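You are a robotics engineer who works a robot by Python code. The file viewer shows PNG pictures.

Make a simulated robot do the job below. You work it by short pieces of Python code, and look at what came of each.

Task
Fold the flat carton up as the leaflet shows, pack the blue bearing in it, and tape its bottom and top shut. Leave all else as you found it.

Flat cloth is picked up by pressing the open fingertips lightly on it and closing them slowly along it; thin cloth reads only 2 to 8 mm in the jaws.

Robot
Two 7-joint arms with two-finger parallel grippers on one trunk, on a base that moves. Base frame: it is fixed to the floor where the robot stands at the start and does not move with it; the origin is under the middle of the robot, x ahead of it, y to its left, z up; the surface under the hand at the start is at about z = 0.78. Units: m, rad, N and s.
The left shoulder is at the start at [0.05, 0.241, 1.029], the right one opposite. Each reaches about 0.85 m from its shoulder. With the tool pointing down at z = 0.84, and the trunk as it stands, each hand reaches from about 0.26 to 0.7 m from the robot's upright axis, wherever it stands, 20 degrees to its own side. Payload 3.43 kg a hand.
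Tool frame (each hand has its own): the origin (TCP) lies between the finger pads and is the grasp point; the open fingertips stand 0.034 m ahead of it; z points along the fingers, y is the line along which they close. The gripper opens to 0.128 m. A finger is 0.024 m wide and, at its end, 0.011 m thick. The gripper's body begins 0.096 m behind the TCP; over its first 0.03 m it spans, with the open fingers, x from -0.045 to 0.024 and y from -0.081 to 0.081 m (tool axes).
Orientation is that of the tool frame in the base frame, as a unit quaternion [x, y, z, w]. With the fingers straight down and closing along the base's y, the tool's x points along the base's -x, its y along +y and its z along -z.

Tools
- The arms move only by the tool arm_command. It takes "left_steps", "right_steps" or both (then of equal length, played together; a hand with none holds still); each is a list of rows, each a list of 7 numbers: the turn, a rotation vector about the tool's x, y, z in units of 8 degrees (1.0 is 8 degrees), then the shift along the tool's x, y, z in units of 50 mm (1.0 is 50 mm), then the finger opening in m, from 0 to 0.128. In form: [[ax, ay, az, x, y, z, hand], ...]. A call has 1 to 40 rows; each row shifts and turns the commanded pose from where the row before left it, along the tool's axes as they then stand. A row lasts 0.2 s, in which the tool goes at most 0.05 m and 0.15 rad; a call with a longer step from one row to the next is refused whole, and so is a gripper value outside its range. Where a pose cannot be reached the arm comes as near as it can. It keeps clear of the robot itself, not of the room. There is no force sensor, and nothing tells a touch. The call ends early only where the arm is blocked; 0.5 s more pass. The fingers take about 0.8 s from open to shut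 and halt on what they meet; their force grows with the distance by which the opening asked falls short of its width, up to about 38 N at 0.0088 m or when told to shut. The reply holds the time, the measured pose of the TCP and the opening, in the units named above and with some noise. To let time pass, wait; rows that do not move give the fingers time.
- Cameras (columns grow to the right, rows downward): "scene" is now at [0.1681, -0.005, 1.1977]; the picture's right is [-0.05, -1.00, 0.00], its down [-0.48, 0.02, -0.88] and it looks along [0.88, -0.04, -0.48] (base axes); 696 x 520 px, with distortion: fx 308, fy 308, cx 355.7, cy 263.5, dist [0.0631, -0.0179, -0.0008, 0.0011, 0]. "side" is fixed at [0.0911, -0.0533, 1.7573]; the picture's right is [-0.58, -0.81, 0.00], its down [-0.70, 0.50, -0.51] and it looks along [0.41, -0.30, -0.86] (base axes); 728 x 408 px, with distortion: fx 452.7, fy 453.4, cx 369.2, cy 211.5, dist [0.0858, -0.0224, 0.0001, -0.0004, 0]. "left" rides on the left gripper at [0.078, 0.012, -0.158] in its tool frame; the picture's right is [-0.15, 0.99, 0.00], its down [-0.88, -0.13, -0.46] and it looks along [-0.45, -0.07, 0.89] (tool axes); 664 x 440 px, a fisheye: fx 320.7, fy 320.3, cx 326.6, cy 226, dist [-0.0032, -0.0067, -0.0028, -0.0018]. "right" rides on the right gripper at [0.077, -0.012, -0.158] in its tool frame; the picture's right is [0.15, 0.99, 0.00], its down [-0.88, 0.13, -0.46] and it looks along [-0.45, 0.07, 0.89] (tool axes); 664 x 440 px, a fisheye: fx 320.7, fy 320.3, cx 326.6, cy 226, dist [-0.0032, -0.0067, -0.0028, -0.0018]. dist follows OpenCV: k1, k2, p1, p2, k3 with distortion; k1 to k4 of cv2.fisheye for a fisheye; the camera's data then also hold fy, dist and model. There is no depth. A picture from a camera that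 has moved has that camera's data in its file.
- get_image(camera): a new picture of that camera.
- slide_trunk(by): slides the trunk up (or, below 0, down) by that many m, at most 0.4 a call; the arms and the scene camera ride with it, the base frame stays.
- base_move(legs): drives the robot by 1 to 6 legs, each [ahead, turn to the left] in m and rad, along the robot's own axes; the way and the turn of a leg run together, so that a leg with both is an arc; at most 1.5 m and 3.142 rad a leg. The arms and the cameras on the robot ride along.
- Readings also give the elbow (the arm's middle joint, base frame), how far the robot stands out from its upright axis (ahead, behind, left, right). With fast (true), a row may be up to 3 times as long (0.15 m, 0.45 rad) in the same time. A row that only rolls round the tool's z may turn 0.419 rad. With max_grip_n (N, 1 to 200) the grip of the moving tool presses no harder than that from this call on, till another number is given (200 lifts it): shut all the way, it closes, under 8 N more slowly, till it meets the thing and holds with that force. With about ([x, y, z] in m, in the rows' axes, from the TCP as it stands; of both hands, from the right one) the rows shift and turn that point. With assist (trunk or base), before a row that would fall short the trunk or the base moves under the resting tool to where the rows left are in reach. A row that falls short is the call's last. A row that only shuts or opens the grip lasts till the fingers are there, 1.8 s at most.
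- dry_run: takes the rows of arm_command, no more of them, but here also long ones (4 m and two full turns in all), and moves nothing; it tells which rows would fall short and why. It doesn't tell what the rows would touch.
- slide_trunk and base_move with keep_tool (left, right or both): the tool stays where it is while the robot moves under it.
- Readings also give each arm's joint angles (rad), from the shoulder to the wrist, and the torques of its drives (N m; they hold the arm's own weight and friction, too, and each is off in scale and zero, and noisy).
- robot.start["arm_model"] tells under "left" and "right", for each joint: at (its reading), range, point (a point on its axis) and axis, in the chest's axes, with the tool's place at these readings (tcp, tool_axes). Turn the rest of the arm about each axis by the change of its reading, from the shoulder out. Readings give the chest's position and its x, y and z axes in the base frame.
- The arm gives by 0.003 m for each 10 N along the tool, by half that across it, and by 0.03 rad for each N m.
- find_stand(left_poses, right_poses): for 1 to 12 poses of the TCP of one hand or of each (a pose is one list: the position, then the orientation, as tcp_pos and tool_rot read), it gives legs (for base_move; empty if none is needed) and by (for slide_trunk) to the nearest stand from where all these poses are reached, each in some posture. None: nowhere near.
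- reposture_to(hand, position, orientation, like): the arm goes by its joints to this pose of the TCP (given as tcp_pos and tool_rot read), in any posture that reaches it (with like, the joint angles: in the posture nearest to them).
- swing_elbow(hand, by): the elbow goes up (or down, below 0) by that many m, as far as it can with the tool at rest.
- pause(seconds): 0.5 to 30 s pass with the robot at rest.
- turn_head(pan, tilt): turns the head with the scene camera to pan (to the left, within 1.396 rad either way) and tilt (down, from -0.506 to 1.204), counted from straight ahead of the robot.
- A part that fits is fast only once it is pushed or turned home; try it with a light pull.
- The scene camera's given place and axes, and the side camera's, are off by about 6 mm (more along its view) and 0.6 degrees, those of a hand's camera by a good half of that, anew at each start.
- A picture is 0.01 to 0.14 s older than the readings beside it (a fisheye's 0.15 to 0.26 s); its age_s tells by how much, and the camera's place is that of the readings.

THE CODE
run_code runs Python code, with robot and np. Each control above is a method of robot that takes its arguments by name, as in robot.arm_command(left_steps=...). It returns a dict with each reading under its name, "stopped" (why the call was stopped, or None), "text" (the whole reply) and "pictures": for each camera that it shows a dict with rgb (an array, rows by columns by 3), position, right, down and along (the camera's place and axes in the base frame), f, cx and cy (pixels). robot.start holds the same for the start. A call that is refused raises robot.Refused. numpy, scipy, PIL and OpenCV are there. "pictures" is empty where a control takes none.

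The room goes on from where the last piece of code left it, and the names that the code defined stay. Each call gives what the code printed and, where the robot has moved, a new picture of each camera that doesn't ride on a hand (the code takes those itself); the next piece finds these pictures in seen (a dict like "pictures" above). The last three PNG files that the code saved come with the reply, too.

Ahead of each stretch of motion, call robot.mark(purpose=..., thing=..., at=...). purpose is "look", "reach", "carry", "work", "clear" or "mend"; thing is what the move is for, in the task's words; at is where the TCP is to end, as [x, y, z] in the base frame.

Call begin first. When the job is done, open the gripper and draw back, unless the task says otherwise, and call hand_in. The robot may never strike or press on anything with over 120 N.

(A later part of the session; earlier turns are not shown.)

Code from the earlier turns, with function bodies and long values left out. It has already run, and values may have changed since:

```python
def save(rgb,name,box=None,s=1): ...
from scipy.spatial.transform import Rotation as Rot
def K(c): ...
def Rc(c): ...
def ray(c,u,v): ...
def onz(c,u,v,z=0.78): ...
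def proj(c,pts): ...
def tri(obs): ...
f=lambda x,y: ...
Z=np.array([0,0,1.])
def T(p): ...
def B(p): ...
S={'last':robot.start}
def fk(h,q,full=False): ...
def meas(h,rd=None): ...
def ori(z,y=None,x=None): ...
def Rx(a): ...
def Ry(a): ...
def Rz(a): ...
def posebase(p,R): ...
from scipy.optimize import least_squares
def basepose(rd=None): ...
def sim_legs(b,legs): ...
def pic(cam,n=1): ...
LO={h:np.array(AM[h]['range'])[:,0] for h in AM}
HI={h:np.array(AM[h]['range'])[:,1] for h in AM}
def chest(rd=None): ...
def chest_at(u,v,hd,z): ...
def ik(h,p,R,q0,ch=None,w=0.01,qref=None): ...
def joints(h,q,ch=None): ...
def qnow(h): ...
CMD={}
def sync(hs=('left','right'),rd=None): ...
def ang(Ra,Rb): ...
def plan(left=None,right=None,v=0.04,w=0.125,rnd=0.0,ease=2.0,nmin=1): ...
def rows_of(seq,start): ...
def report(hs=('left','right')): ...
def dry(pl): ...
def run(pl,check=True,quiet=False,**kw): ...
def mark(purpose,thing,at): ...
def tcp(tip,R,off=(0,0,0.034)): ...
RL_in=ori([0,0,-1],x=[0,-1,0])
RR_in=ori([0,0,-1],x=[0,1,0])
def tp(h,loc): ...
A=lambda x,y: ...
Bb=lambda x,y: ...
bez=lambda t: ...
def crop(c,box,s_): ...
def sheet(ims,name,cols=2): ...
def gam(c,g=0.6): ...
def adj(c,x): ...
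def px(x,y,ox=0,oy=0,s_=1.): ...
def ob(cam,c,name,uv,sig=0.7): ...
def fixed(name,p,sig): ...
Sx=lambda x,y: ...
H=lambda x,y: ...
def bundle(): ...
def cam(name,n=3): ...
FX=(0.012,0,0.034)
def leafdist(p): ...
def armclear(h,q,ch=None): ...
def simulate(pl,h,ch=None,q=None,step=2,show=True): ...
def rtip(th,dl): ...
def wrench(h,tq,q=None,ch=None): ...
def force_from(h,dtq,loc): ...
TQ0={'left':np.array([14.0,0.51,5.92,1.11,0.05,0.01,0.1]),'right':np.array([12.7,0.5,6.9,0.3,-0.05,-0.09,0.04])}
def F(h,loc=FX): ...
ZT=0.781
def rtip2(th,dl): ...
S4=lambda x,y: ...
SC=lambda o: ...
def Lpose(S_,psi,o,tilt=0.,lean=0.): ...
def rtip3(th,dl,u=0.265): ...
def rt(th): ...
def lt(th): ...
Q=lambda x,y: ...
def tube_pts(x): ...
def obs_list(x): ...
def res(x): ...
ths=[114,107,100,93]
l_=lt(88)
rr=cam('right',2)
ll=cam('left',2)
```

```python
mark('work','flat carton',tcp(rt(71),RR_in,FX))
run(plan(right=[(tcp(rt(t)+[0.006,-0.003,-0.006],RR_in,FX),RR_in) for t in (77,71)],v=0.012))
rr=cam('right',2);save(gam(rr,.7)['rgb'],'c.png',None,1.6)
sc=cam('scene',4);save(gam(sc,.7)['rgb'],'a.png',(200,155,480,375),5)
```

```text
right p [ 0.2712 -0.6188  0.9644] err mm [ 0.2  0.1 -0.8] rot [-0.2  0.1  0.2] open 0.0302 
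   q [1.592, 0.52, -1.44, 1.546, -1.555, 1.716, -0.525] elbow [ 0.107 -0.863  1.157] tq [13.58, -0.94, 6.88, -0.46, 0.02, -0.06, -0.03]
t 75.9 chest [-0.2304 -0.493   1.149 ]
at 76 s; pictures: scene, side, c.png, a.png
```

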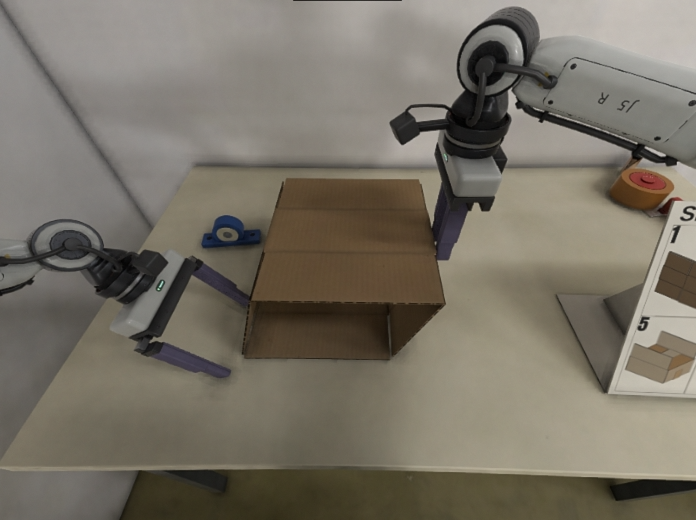

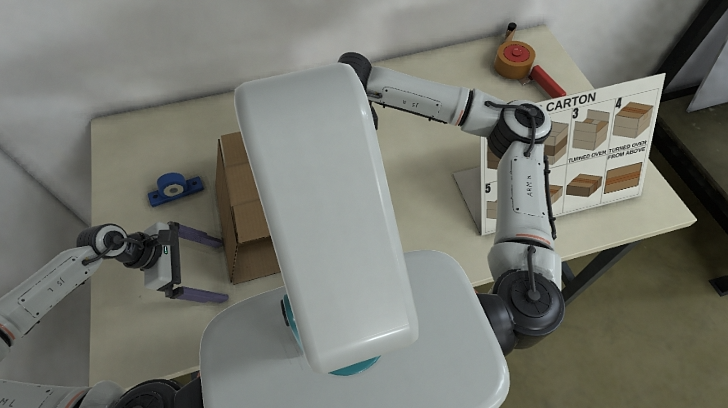

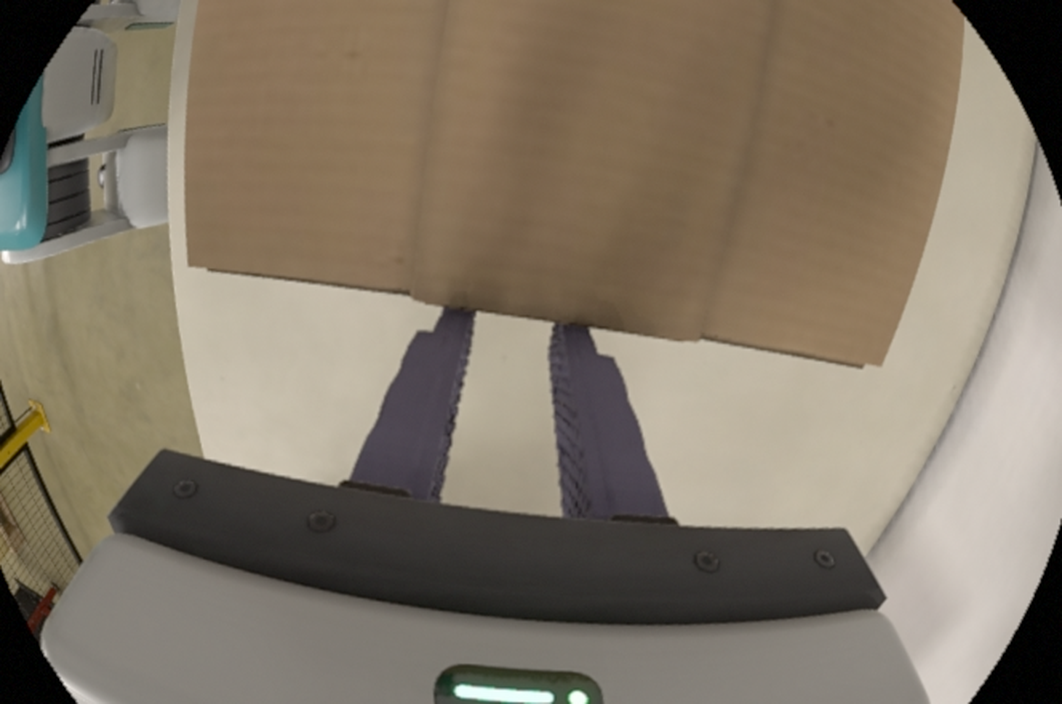

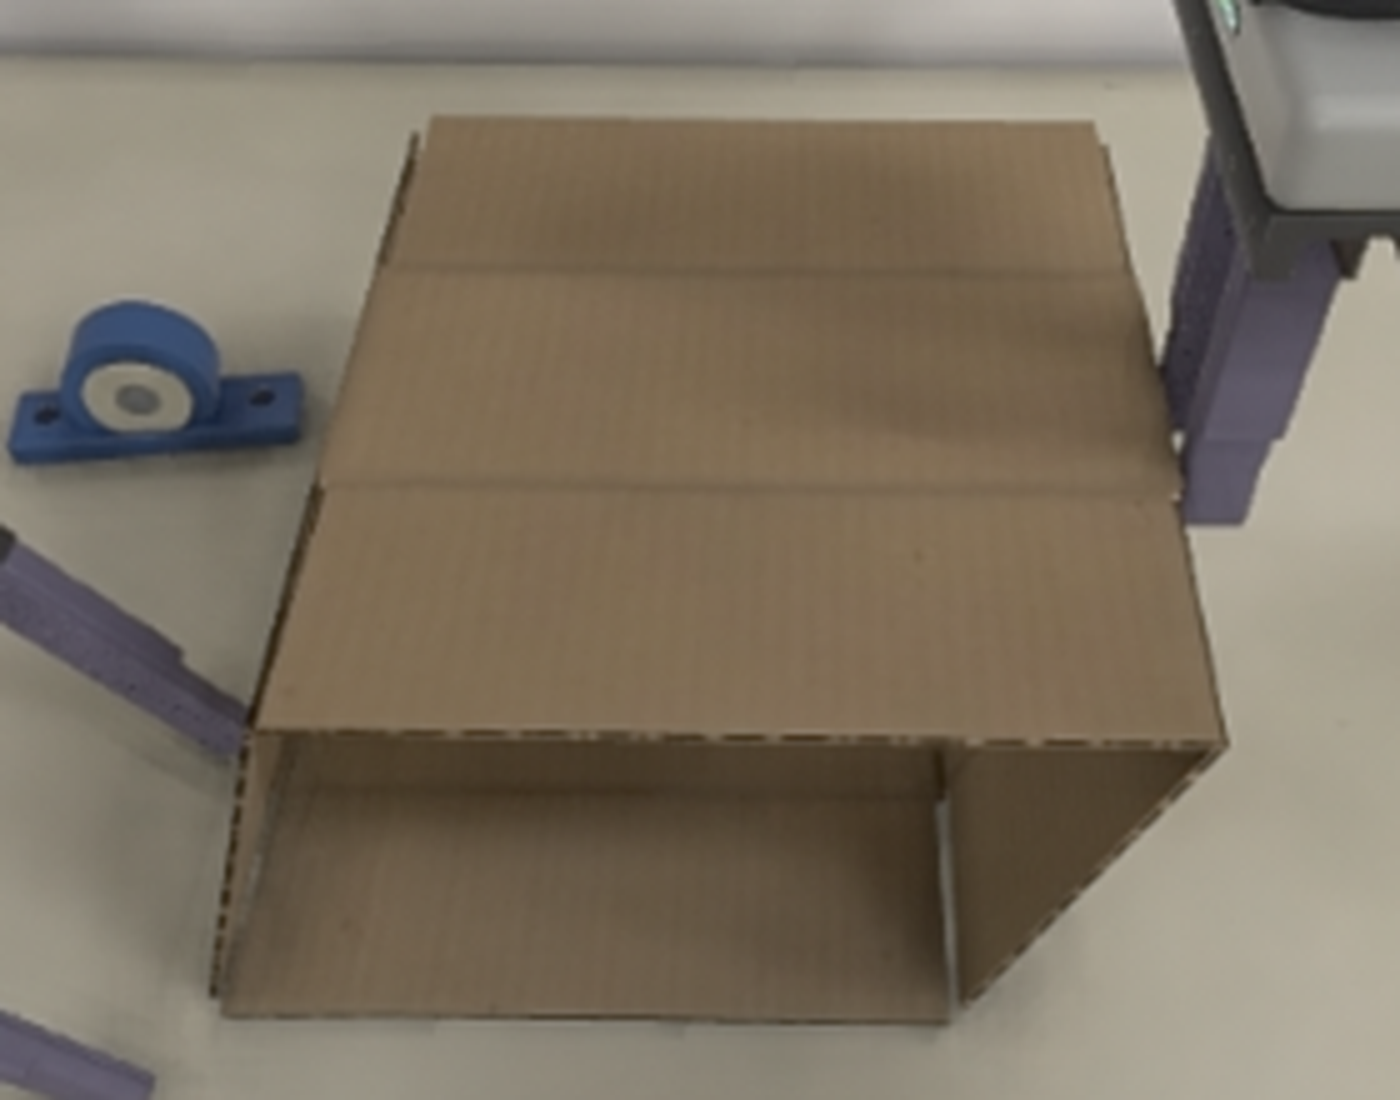

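```python
UCb=0.278;VCb=-0.4165;ZCb=0.873
def grab(c,Rb,half,o=0.06,toe=3):
    # both hands flat on the short walls; c, Rb: centre and turn of the tube from its lying pose
    out={}
    for h,sg,R0 in(('left',1,Rx(-toe)@RL_in),('right',-1,Rx(toe)@RR_in)):
        R=Rb@R0;out[h]=(tcp(np.array(c)+Rb@np.array([0,sg*half,0]),R,FX),R,o)
    return out
I3=np.eye(3)
g0=grab([UCb,VCb,ZCb],I3,0.1335)
lc=CMD['left']
right=[(tcp(rt(80)+[0.008,-0.003,-0.012],RR_in,FX),RR_in,0.04),(tcp(rt(89)+[0.012,-0.004,-0.025],RR_in,FX),RR_in,0.055),(tcp([UCb,VCb-0.1325,0.895],Rx(1.5)@RR_in,FX),Rx(1.5)@RR_in,0.06),g0['right']]
Rm=Rx(-18)@RL_in
left=[lc,(lc[0]+[0,0.003,0.002],lc[1],0.128),(tcp([0.24,-0.272,0.85],Rm,FX),Rm,0.085),(g0['left'][0]+[0,0.003,0],g0['left'][1],0.06)]
mark('reach','flat carton',g0['left'][0])
run(plan(left=left,right=right,v=[0.02,0.02,0.025,0.02],w=0.1,rnd=0.5))
rr=cam('right',2);save(gam(rr,.7)['rgb'],'c.png',None,1.4)
ll=cam('left',2);save(gam(ll,.7)['rgb'],'b.png',None,1.4)
sc=cam('scene',4);save(gam(sc,.7)['rgb'],'a.png',(160,135,440,375),4.6)
```

```text
left p [ 0.2766 -0.2679  0.9082] err mm [-1.4 -1.7  1.9] rot [ 0.2 -0.1 -0. ] open 0.0606 
   q [1.716, 0.728, -1.798, 1.566, -1.428, 1.403, -0.775] elbow [ 0.05  -0.055  1.18 ] tq [14.0, 0.12, 6.03, 0.76, 0.04, -0.09, 0.07]
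right p [ 0.2779 -0.5628  0.9055] err mm [-0.1  0.9 -0.8] rot [-0.   0.3 -0. ] open 0.0593 
   q [1.489, 0.396, -1.477, 1.461, -1.625, 1.581, -0.494] elbow [ 0.119 -0.831  1.128] tq [14.37, -0.73, 6.97, 0.41, 0.08, -0.15, -0.03]
t 78.7 chest [-0.2304 -0.4929  1.1493]
at 79 s; pictures: scene, side, c.png, b.png, a.png
```

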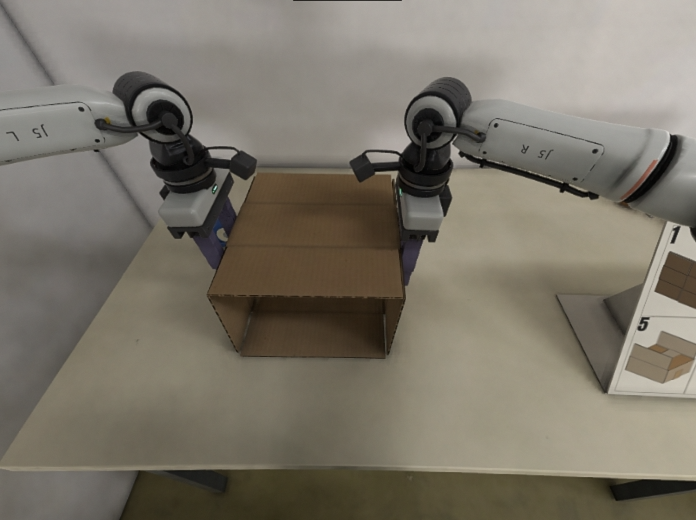

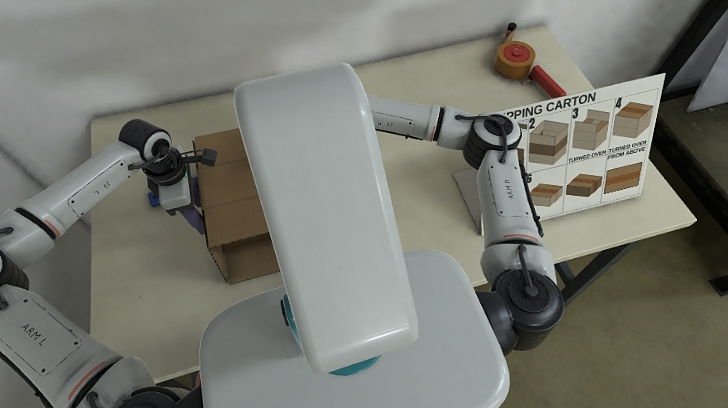

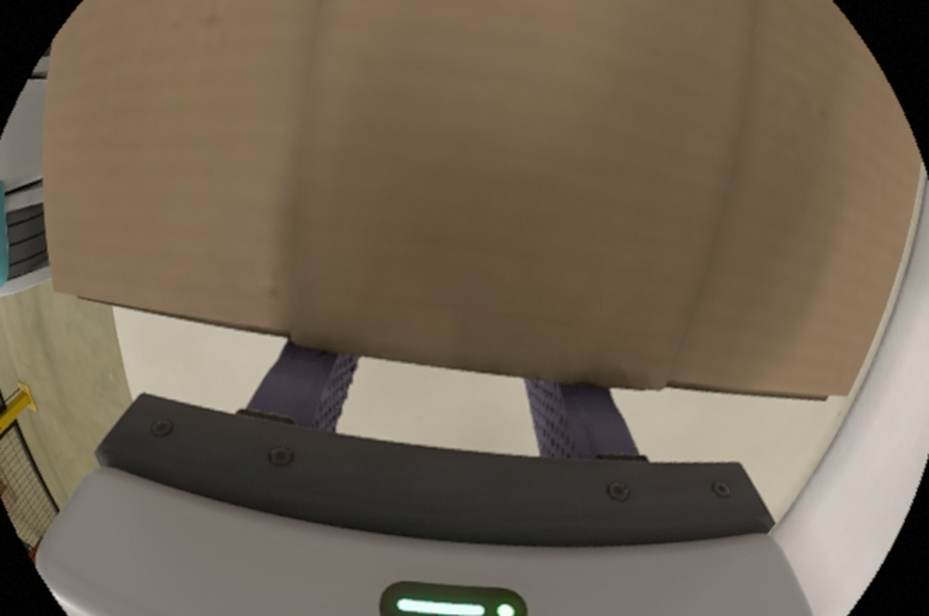

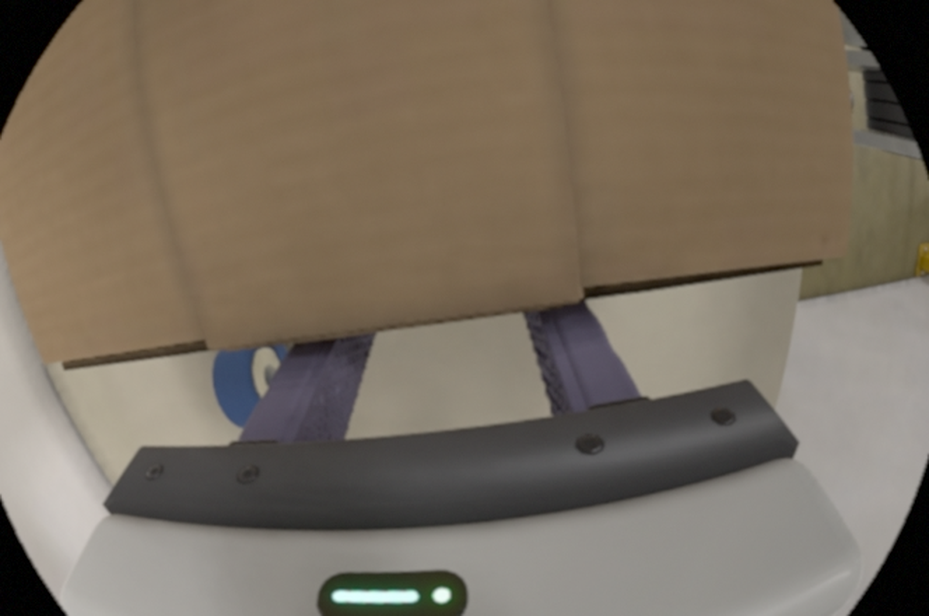

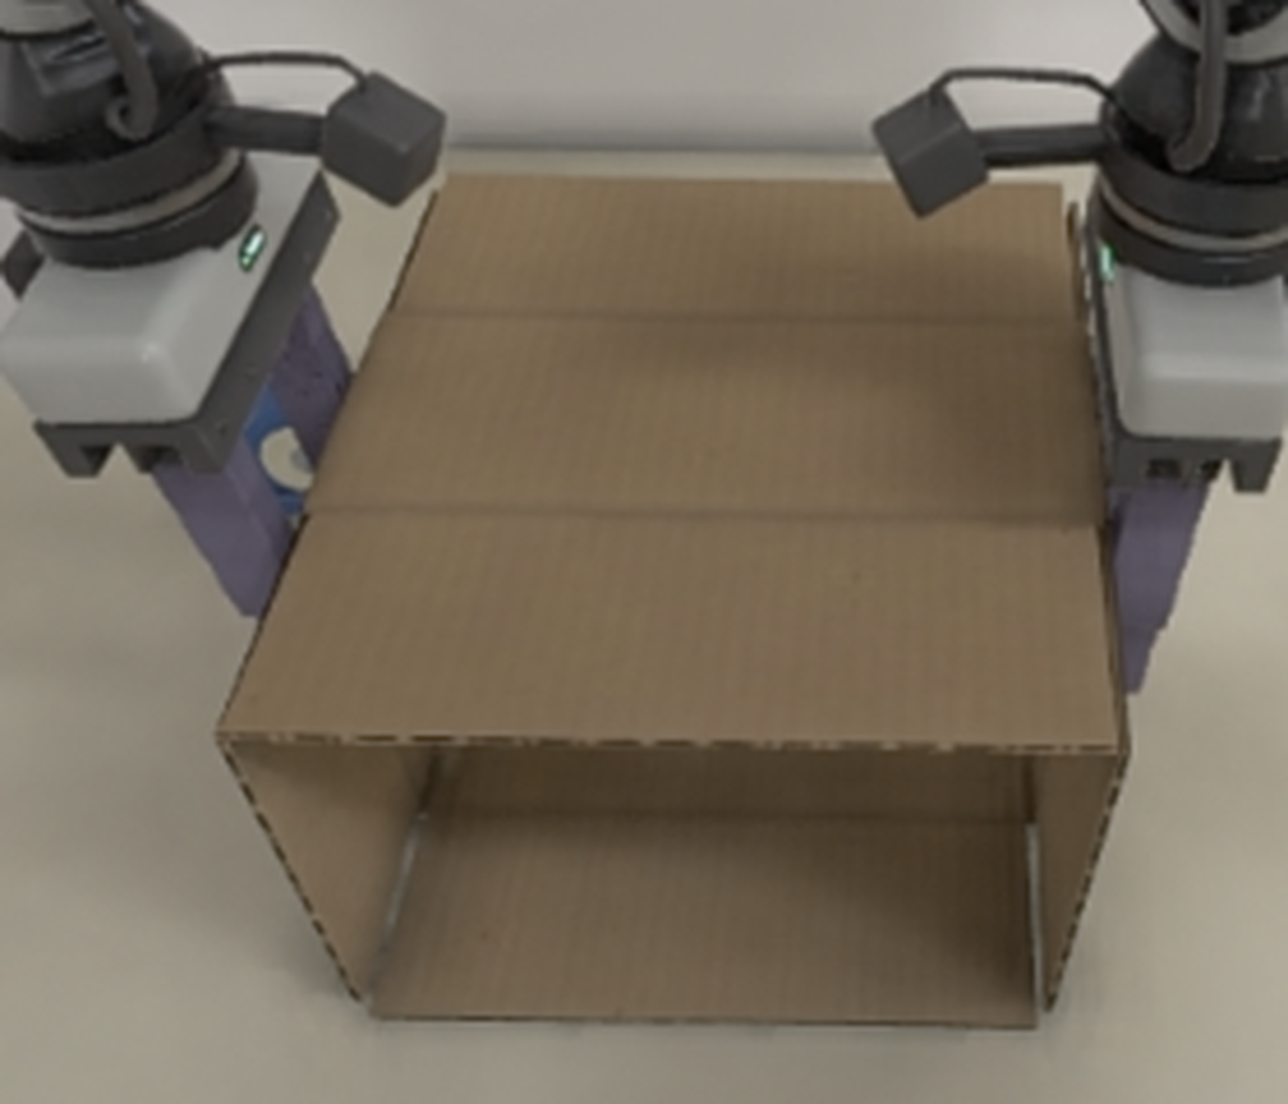

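```python
TQ0['left']=np.array(S['last']['left_joint torques']);TQ0['right']=np.array(S['last']['right_joint torques'])
UCb=0.284;VCb=-0.416
g=grab([UCb,VCb,ZCb],I3,0.1255,o=0.056)
mark('reach','flat carton',g['left'][0])
run(plan(left=[g['left']],right=[g['right']],v=0.005))
print(F('left'),F('right'))
for h in('left','right'): p,R=meas(h);print(p+R@FX)
cF=np.array([0.32,-0.44,ZT+0.141])
def turnpath(c0,c1,a0,a1,half,o,lift,n=9,Rb0=I3):
    L=[];Rr=[]
    for s_ in np.linspace(0,1,n+1)[1:]:
        a=a0+(a1-a0)*s_;c=np.array(c0)+(np.array(c1)-c0)*s_;c[2]=lift(a)
        g=grab(c,Ry(-a)@Rb0,half,o);L.append(g['left']);Rr.append(g['right'])
    return L,Rr
liftf=lambda a:ZT+0.093*np.cos(np.deg2rad(a))+0.141*np.sin(np.deg2rad(a))+0.015
L_,R_=turnpath([UCb,VCb,0],cF,0,90,0.1255,0.056,liftf)
g1=grab([UCb,VCb,ZCb+0.015],I3,0.1255,0.056)
pl=plan(left=[g1['left']]+L_,right=[g1['right']]+R_,v=0.025,w=0.1,rnd=0.7)
print(len(pl['left']),dry(pl));_=simulate(pl,'right',step=6);_=simulate(pl,'left',step=6)
```

```text
left p [ 0.2831 -0.269   0.9084] err mm [-0.9  7.8  2.1] rot [ 1.7 -0.1 -0.1] open 0.0566 
   q [1.714, 0.688, -1.799, 1.527, -1.436, 1.422, -0.773] elbow [ 0.062 -0.066  1.181] tq [13.83, -7.32, 9.35, 2.92, 2.46, -3.08, 0.32]
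right p [ 0.2851 -0.563   0.9054] err mm [ 1.1 -7.7 -0.9] rot [-1.   0.3 -0.2] open 0.0566 
   q [1.492, 0.372, -1.482, 1.415, -1.63, 1.592, -0.51] elbow [ 0.122 -0.823  1.13 ] tq [13.48, -8.24, 9.0, 2.46, 1.72, -3.14, 0.04]
t 79.9 chest [-0.2308 -0.4929  1.1494]
[  3.1218 -15.8208  -2.6516] [ 0.4168 14.6959 -2.9495]
[ 0.2831 -0.2817  0.8747]
[ 0.285  -0.5498  0.8718]
18 left hand would fall short: row 13, 14, 15, 16, 17, 18 (row 13: joint 5 at its end (1 is at the shoulder); short by 0.004 m and 0.07 rad; another posture of the arm reaches the last pose; with assist the robot looks for a place from which the rows are in reach)
right hand would fall short: row 16, 17, 18 (row 16: joint 3, 5 at its end (1 is at the shoulder); short by 0.008 m and 0.07 rad; another posture of the arm reaches the last pose; with assist the robot looks for a place from which the rows are in reach)
0 [ 1.5   0.37 -1.47  1.42 -1.62  1.59 -0.51] 0.0 0.0 leaf 0.162 elbow [ 0.121 -0.82   1.131]
6 [ 1.55  0.54 -1.46  1.98 -2.09  1.54 -0.14] 0.0 0.0 leaf 0.175 elbow [ 0.102 -0.871  1.147]
12 [ 1.66  0.53 -1.96  2.27 -2.86  1.57  0.36] 0.0 0.0 leaf 0.187 elbow [ 0.103 -0.868  1.166]
17 [ 1.84 -0.08 -2.57  2.09 -2.86  1.87  1.11] 0.0201 0.089 leaf 0.278 elbow [ 0.125 -0.693  1.215]
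0 [ 1.72  0.69 -1.78  1.52 -1.42  1.42 -0.78] 0.0 0.0 leaf 0.626 elbow [ 0.061 -0.065  1.182]
6 [ 1.77  0.93 -1.71  2.09 -1.96  1.26 -0.37] 0.0 0.0 leaf 0.629 elbow [ 0.008 -0.01   1.187]
12 [ 2.09  0.76 -2.4   2.37 -2.86  1.21  0.49] 0.0087 0.048 leaf 0.615 elbow [ 0.022 -0.044  1.252]
17 [ 1.91  0.1  -2.57  2.2  -2.86  1.83  1.07] 0.0517 0.227 leaf 0.521 elbow [ 0.112 -0.225  1.236]
at 80 s; pictures: scene, side
```

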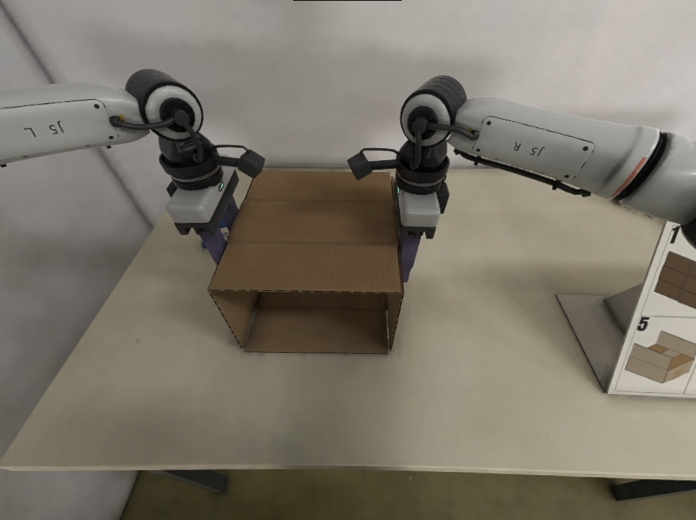

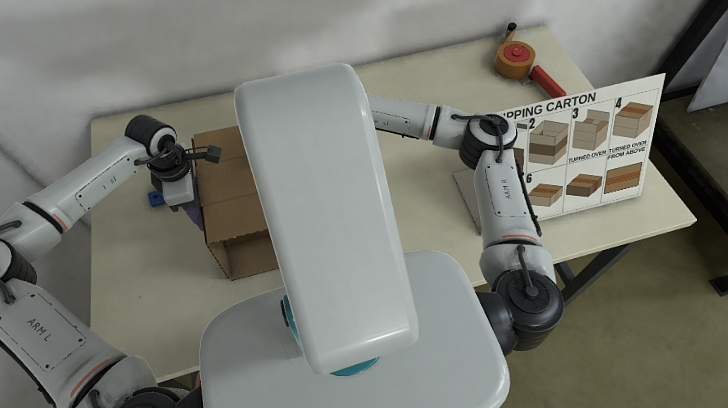

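```python
def ik_all(h,p,R,ch=None,n=40,seed=0):
    rng=np.random.default_rng(seed);out=[]
    for i in range(n):
        q0=LO[h]+(HI[h]-LO[h])*rng.uniform(0.05,0.95,7)
        q,ep,er=ik(h,p,R,q0,ch,w=0.003)
        if ep<1e-3 and er<5e-3: out.append(q)
    return out
def arm_family(h,p,R,ch=None,branch=1,sw=np.arange(-100,61,10)):
    # analytic-ish: for each swivel angle (0 = elbow straight out sideways, <0 = lower) solve the joints without limits on 5 and 7
    c,C=ch or chest();J0=joints(h,qnow(h),(c,C));sh=J0[1];l1=np.linalg.norm(J0[3]-J0[1]);l2=np.linalg.norm(J0[5]-J0[3])
    wr=np.array(p)-R[:,2]*0.236;d=wr-sh;D=np.linalg.norm(d);d/=D
    if D>l1+l2: return []
    a=(l1*l1-l2*l2+D*D)/(2*D);r_=np.sqrt(l1*l1-a*a);side=np.cross(Z,d)*(1 if h=='left' else -1);side/=np.linalg.norm(side);up=np.cross(d,side)*(1 if h=='left' else -1)
    pl_=C.T@(np.array(p)-c);Rl=C.T@R;out=[];q=qnow(h).copy()
    if branch<0: q[4]+=np.pi;q[5]*=-1;q[6]+=np.pi
    for s_ in sorted(sw,key=lambda x:-x):
        e=sh+a*d+r_*(np.cos(np.deg2rad(s_))*side+np.sin(np.deg2rad(s_))*up);el=C.T@(e-c)
        def res(q):
            a_,b_,pts,_=fk(h,q,True);return np.r_[(a_-pl_)*10,Rot.from_matrix(b_@Rl.T).as_rotvec()*3,(pts[3]-el)*3]
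        q=least_squares(res,q).x;qq=q.copy()
        if qq[5]*branch<0: qq[4]+=np.pi;qq[5]*=-1;qq[6]+=np.pi
        for j in(4,6): qq[j]=(qq[j]+np.pi)%(2*np.pi)-np.pi
        out.append((s_,qq,e,np.min(np.minimum(qq-LO[h],HI[h]-qq))))
    return out
for zc in(1.149,1.03):
  for cFv in([0.32,-0.44,0.922],[0.40,-0.44,0.922]):
    g=grab(cFv,Ry(-90),0.129,0.056);c,C=chest();ch=(np.array([c[0],c[1],zc]),C)
    for h in('left','right'):
        print(zc,cFv,h,[(int(s_),round(q[4],2),round(m,2)) for s_,q,e,m in arm_family(h,*g[h][:2],ch,sw=[20,0,-20,-40,-60,-80])])
```

```text
1.149 [0.32, -0.44, 0.922] left [(20, np.float64(2.48), np.float64(0.32)), (0, np.float64(2.35), np.float64(0.38)), (-20, np.float64(2.27), np.float64(0.38)), (-40, np.float64(2.25), np.float64(0.38)), (-60, np.float64(2.32), np.float64(0.38)), (-80, np.float64(2.59), np.float64(0.27))]
1.149 [0.32, -0.44, 0.922] right [(20, np.float64(2.75), np.float64(0.12)), (0, np.float64(2.53), np.float64(0.33)), (-20, np.float64(2.36), np.float64(0.46)), (-40, np.float64(2.23), np.float64(0.46)), (-60, np.float64(2.15), np.float64(0.46)), (-80, np.float64(2.12), np.float64(0.46))]
1.149 [0.4, -0.44, 0.922] left [(20, np.float64(2.57), np.float64(0.3)), (0, np.float64(2.45), np.float64(0.41)), (-20, np.float64(2.37), np.float64(0.49)), (-40, np.float64(2.36), np.float64(0.51)), (-60, np.float64(2.44), np.float64(0.43)), (-80, np.float64(2.72), np.float64(0.14))]
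1.149 [0.4, -0.44, 0.922] right [(20, np.float64(2.77), np.float64(0.1)), (0, np.float64(2.58), np.float64(0.28)), (-20, np.float64(2.43), np.float64(0.43)), (-40, np.float64(2.32), np.float64(0.54)), (-60, np.float64(2.24), np.float64(0.62)), (-80, np.float64(2.24), np.float64(0.49))]
1.03 [0.32, -0.44, 0.922] left [(20, np.float64(2.78), np.float64(0.09)), (0, np.float64(2.71), np.float64(0.13)), (-20, np.float64(2.68), np.float64(0.13)), (-40, np.float64(2.7), np.float64(0.13)), (-60, np.float64(2.78), np.float64(0.08)), (-80, np.float64(2.92), np.float64(-0.06))]
1.03 [0.32, -0.44, 0.922] right [(20, np.float64(2.99), np.float64(-0.13)), (0, np.float64(2.8), np.float64(0.06)), (-20, np.float64(2.65), np.float64(0.21)), (-40, np.float64(2.54), np.float64(0.22)), (-60, np.float64(2.48), np.float64(0.22)), (-80, np.float64(2.47), np.float64(0.22))]
1.03 [0.4, -0.44, 0.922] left [(20, np.float64(2.84), np.float64(0.02)), (0, np.float64(2.78), np.float64(0.08)), (-20, np.float64(2.76), np.float64(0.1)), (-40, np.float64(2.79), np.float64(0.08)), (-60, np.float64(2.86), np.float64(0.0)), (-80, np.float64(2.98), np.float64(-0.12))]
1.03 [0.4, -0.44, 0.922] right [(20, np.float64(3.0), np.float64(-0.13)), (0, np.float64(2.85), np.float64(0.01)), (-20, np.float64(2.73), np.float64(0.14)), (-40, np.float64(2.64), np.float64(0.23)), (-60, np.float64(2.59), np.float64(0.28)), (-80, np.float64(2.59), np.float64(0.27))]
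at 80 s; pictures: none, as the robot has not moved
```

```python
def grab2(c,pitch,half,o=0.056,toe=15,yaw=0.):
    out={}
    for h,sg,R0 in(('left',1,Rx(-toe)@RL_in),('right',-1,Rx(toe)@RR_in)):
        R=Rz(yaw)@Ry(-pitch)@R0;out[h]=(tcp(np.array(c)+Rz(yaw)@np.array([0,sg*half,0]),R,FX),R,o)
    return out
def both(gs): return dict(left=[g['left'] for g in gs],right=[g['right'] for g in gs])
c1=np.array([0.222,-0.43,ZCb])
seq1=[grab2([0.278,-0.417,ZCb+0.004],0,0.130,toe=3),grab2(c1+[0.005,0,0.004],0,0.130,toe=3),grab2(c1,0,0.130,toe=3),grab2(c1,0,0.1352,toe=3),grab2(c1,-8,0.1352,toe=12),grab2(c1,-32,0.1352,toe=15)]
pl1=plan(**both(seq1),v=[0.01,0.02,0.008,0.004,0.02,0.02],w=0.1)
print(dry(pl1))
cF=np.array([0.32,-0.44,ZT+0.141])
seq2=[grab2(c1,-32,0.129),grab2(c1+[0,0,0.015],-32,0.129)]
for s_ in np.linspace(0,1,10)[1:]:
    c=c1+(cF-c1)*s_;c[2]=liftf(90*s_);seq2.append(grab2(c,-32+90*s_,0.129))
seq2.append(grab2(cF,58,0.129))
plA=plan(**both(seq1+seq2),v=0.03,w=0.1);print(dry(plA));_=simulate(plA,'right',step=5);_=simulate(plA,'left',step=5)
```

```text
every row is in reach
every row is in reach
0 [ 1.49  0.4  -1.47  1.47 -1.62  1.59 -0.48] 0.0 0.0 leaf 0.159 elbow [ 0.118 -0.829  1.129]
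5 [ 1.4   0.56 -1.39  1.57 -1.44  1.57 -0.53] 0.0 0.0 leaf 0.14 elbow [ 0.096 -0.877  1.106]
10 [ 1.4   0.39 -1.35  1.13 -1.23  1.81 -0.68] 0.0 0.0 leaf 0.136 elbow [ 0.116 -0.827  1.102]
15 [ 1.49  0.58 -1.28  1.61 -1.48  1.61 -0.52] 0.0 0.0 leaf 0.161 elbow [ 0.095 -0.883  1.132]
20 [ 1.45  0.73 -1.28  2.01 -1.9   1.41 -0.36] 0.0 0.0 leaf 0.181 elbow [ 0.07  -0.921  1.127]
25 [ 1.21  0.82 -1.39  2.24 -2.69  1.24 -0.18] 0.0 0.0 leaf 0.18 elbow [ 0.041 -0.942  1.074]
27 [ 1.43  0.82 -1.75  2.23 -2.86  1.13  0.08] 0.0015 0.009 leaf 0.183 elbow [ 0.051 -0.942  1.114]
0 [ 1.71  0.71 -1.79  1.56 -1.42  1.41 -0.76] 0.0 0.0 leaf 0.628 elbow [ 0.057 -0.058  1.181]
5 [ 1.65  0.8  -1.75  1.57 -1.22  1.45 -0.84] 0.0 0.0 leaf 0.662 elbow [ 0.04  -0.038  1.164]
10 [ 1.59  0.59 -1.71  1.12 -1.01  1.76 -0.97] 0.0 0.0 leaf 0.674 elbow [ 0.081 -0.091  1.151]
15 [ 1.73  0.83 -1.62  1.61 -1.25  1.47 -0.81] 0.0 0.0 leaf 0.677 elbow [ 0.032 -0.031  1.184]
20 [ 1.72  1.03 -1.59  2.01 -1.68  1.16 -0.63] 0.0 0.0 leaf 0.676 elbow [-0.015  0.008  1.175]
25 [ 1.4   1.15 -1.59  2.25 -2.56  0.88 -0.27] 0.0 0.0 leaf 0.668 elbow [-0.048  0.027  1.125]
27 [ 1.28  1.14 -1.59  2.24 -2.81  0.84 -0.15] 0.0 0.0 leaf 0.665 elbow [-0.05   0.026  1.107]
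at 80 s; pictures: scene, side
```

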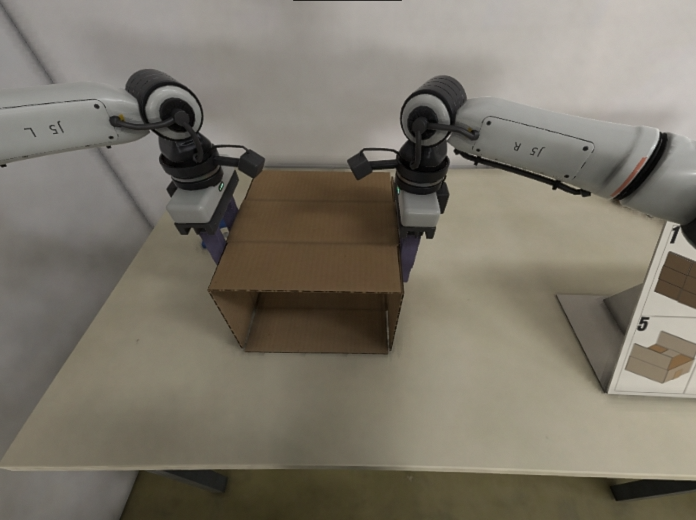

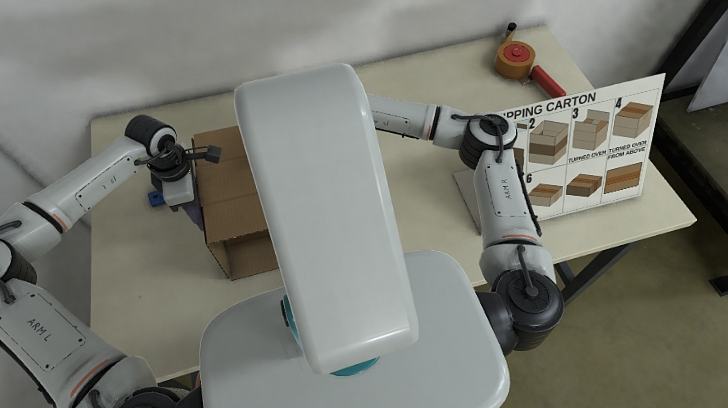

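```python
c1=np.array([0.215,-0.43,ZCb]);c1b=c1+[0.005,0,0]
seq1=[grab2([0.278,-0.417,ZCb+0.004],0,0.130,toe=3),grab2(c1+[0.005,0,0.004],0,0.130,toe=3),grab2(c1,0,0.130,toe=3),grab2(c1,0,0.136,toe=3),grab2(c1b,-8,0.136,toe=12),grab2(c1b,-38,0.136,toe=15)]
mark('carry','flat carton',seq1[-1]['right'][0])
run(plan(**both(seq1),v=[0.01,0.02,0.008,0.004,0.02,0.02],w=0.1))
TQ0['left']=np.array(S['last']['left_joint torques']);TQ0['right']=np.array(S['last']['right_joint torques'])
rr=cam('right',2);save(gam(rr,.7)['rgb'],'c.png',None,1.4)
ll=cam('left',2);save(gam(ll,.7)['rgb'],'b.png',None,1.4)
sc=cam('scene',4);save(gam(sc,.7)['rgb'],'a.png',(160,135,480,425),4)
```

```text
left p [ 0.2386 -0.2737  0.8976] err mm [ 0.3 -0.1  1.2] rot [0.1 0.1 0.2] open 0.0563 
   q [1.525, 0.476, -1.763, 0.881, -0.96, 1.88, -1.065] elbow [ 0.098 -0.121  1.132] tq [14.59, -1.59, 4.4, 1.17, 1.13, 0.21, -0.02]
right p [ 0.2369 -0.5872  0.8932] err mm [-1.4 -0.8 -3.2] rot [-0.2  0.3  0.7] open 0.0566 
   q [1.361, 0.298, -1.396, 0.899, -1.18, 1.899, -0.789] elbow [ 0.122 -0.801  1.09 ] tq [16.26, -1.88, 5.5, 1.08, 1.04, -0.24, 0.11]
t 83.5 chest [-0.2304 -0.493   1.1497]
at 83 s; pictures: scene, side, c.png, b.png, a.png
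```

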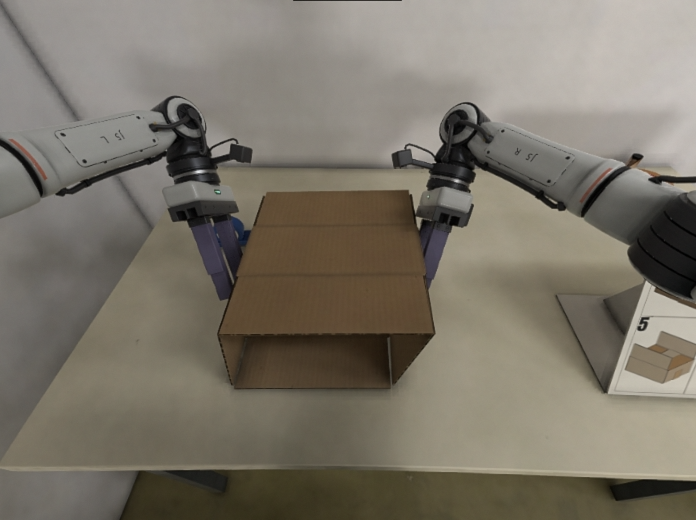

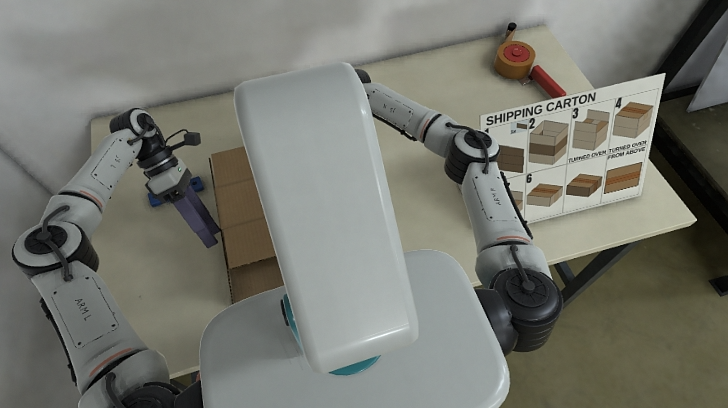

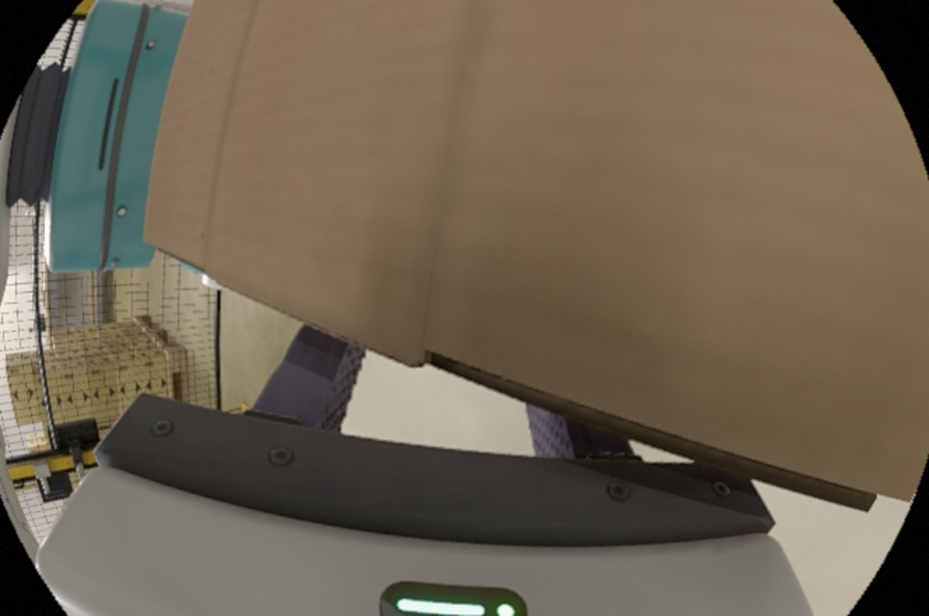

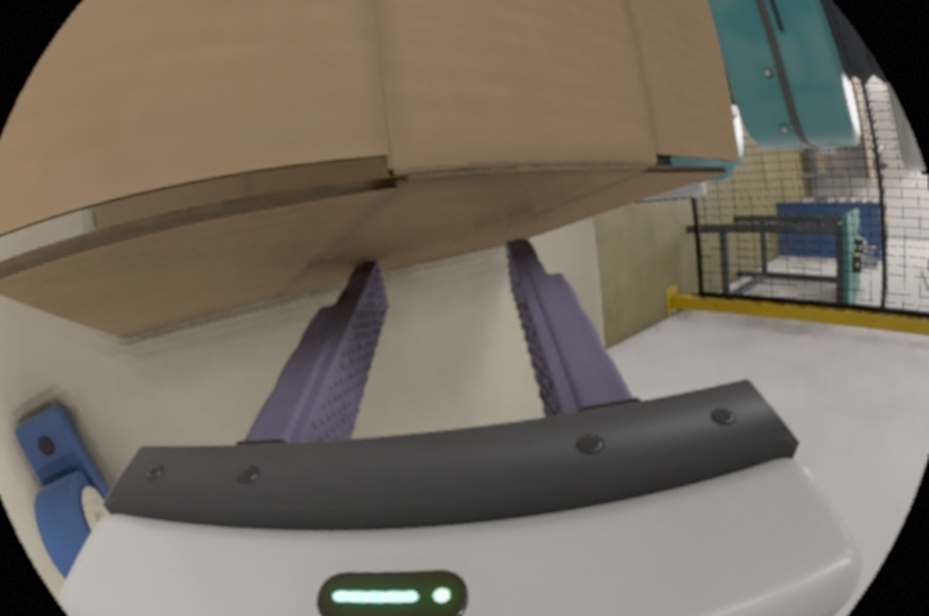

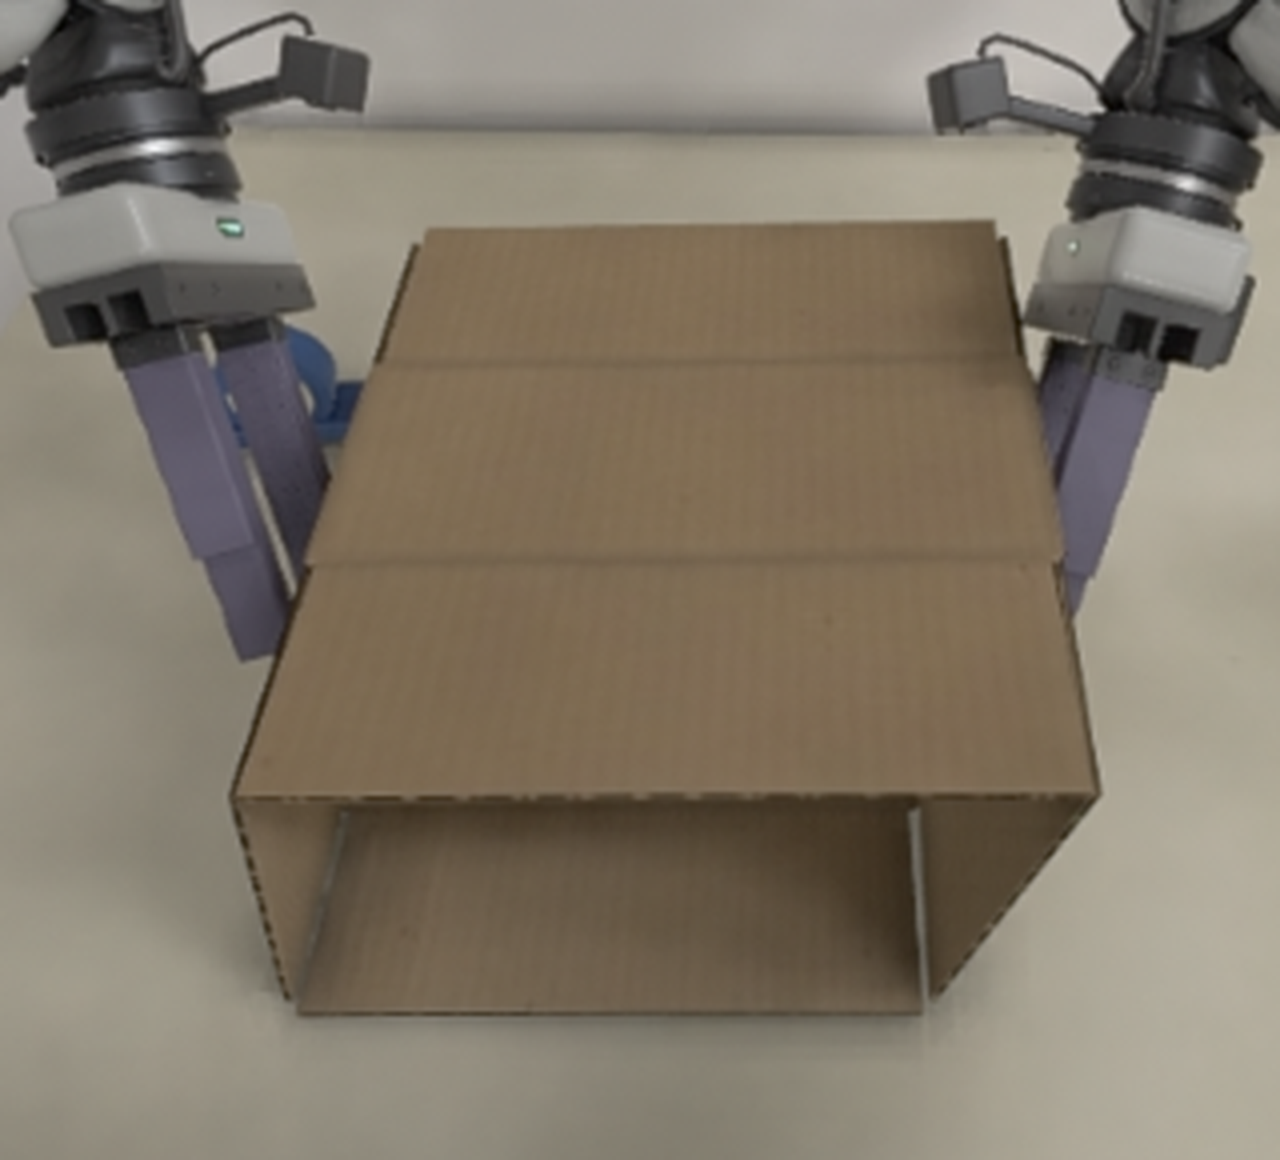

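```python
seq2=[grab2(c1b,-38,0.1275),grab2(c1b+[0,0,0.016],-38,0.1275)]
mark('carry','flat carton',grab2(cF,52,0.1275)['right'][0])
run(plan(**both(seq2),v=[0.005,0.008]))
print(F('left'),F('right'))
for h in('left','right'): p,R=meas(h);print(p+R@FX)
ll=cam('left',2);save(gam(ll,.7)['rgb'],'b.png',None,1.4)
sc=cam('scene',4);save(gam(sc,.7)['rgb'],'a.png',(160,135,480,425),4)
```

```text
left p [ 0.2381 -0.2817  0.9127] err mm [-0.2  0.4  0.3] rot [ 0.2 -0.   0. ] open 0.0564 
   q [1.548, 0.473, -1.749, 0.904, -0.948, 1.894, -1.028] elbow [ 0.1   -0.124  1.139] tq [15.77, -1.17, 5.18, 0.66, 0.94, 0.28, 0.1]
right p [ 0.2379 -0.5774  0.9109] err mm [-0.4  0.5 -1.5] rot [-0.2 -0.   0.4] open 0.0566 
   q [1.384, 0.288, -1.384, 0.911, -1.166, 1.908, -0.752] elbow [ 0.125 -0.796  1.097] tq [15.85, -0.79, 5.7, 1.0, 0.87, -0.07, 0.05]
t 84.9 chest [-0.2304 -0.493   1.1496]
[1.7407 0.8052 2.0741] [ 0.0201 -1.6764 -0.0899]
[ 0.2198 -0.302   0.8892]
[ 0.2195 -0.5572  0.8874]
at 85 s; pictures: scene, side, b.png, a.png
```

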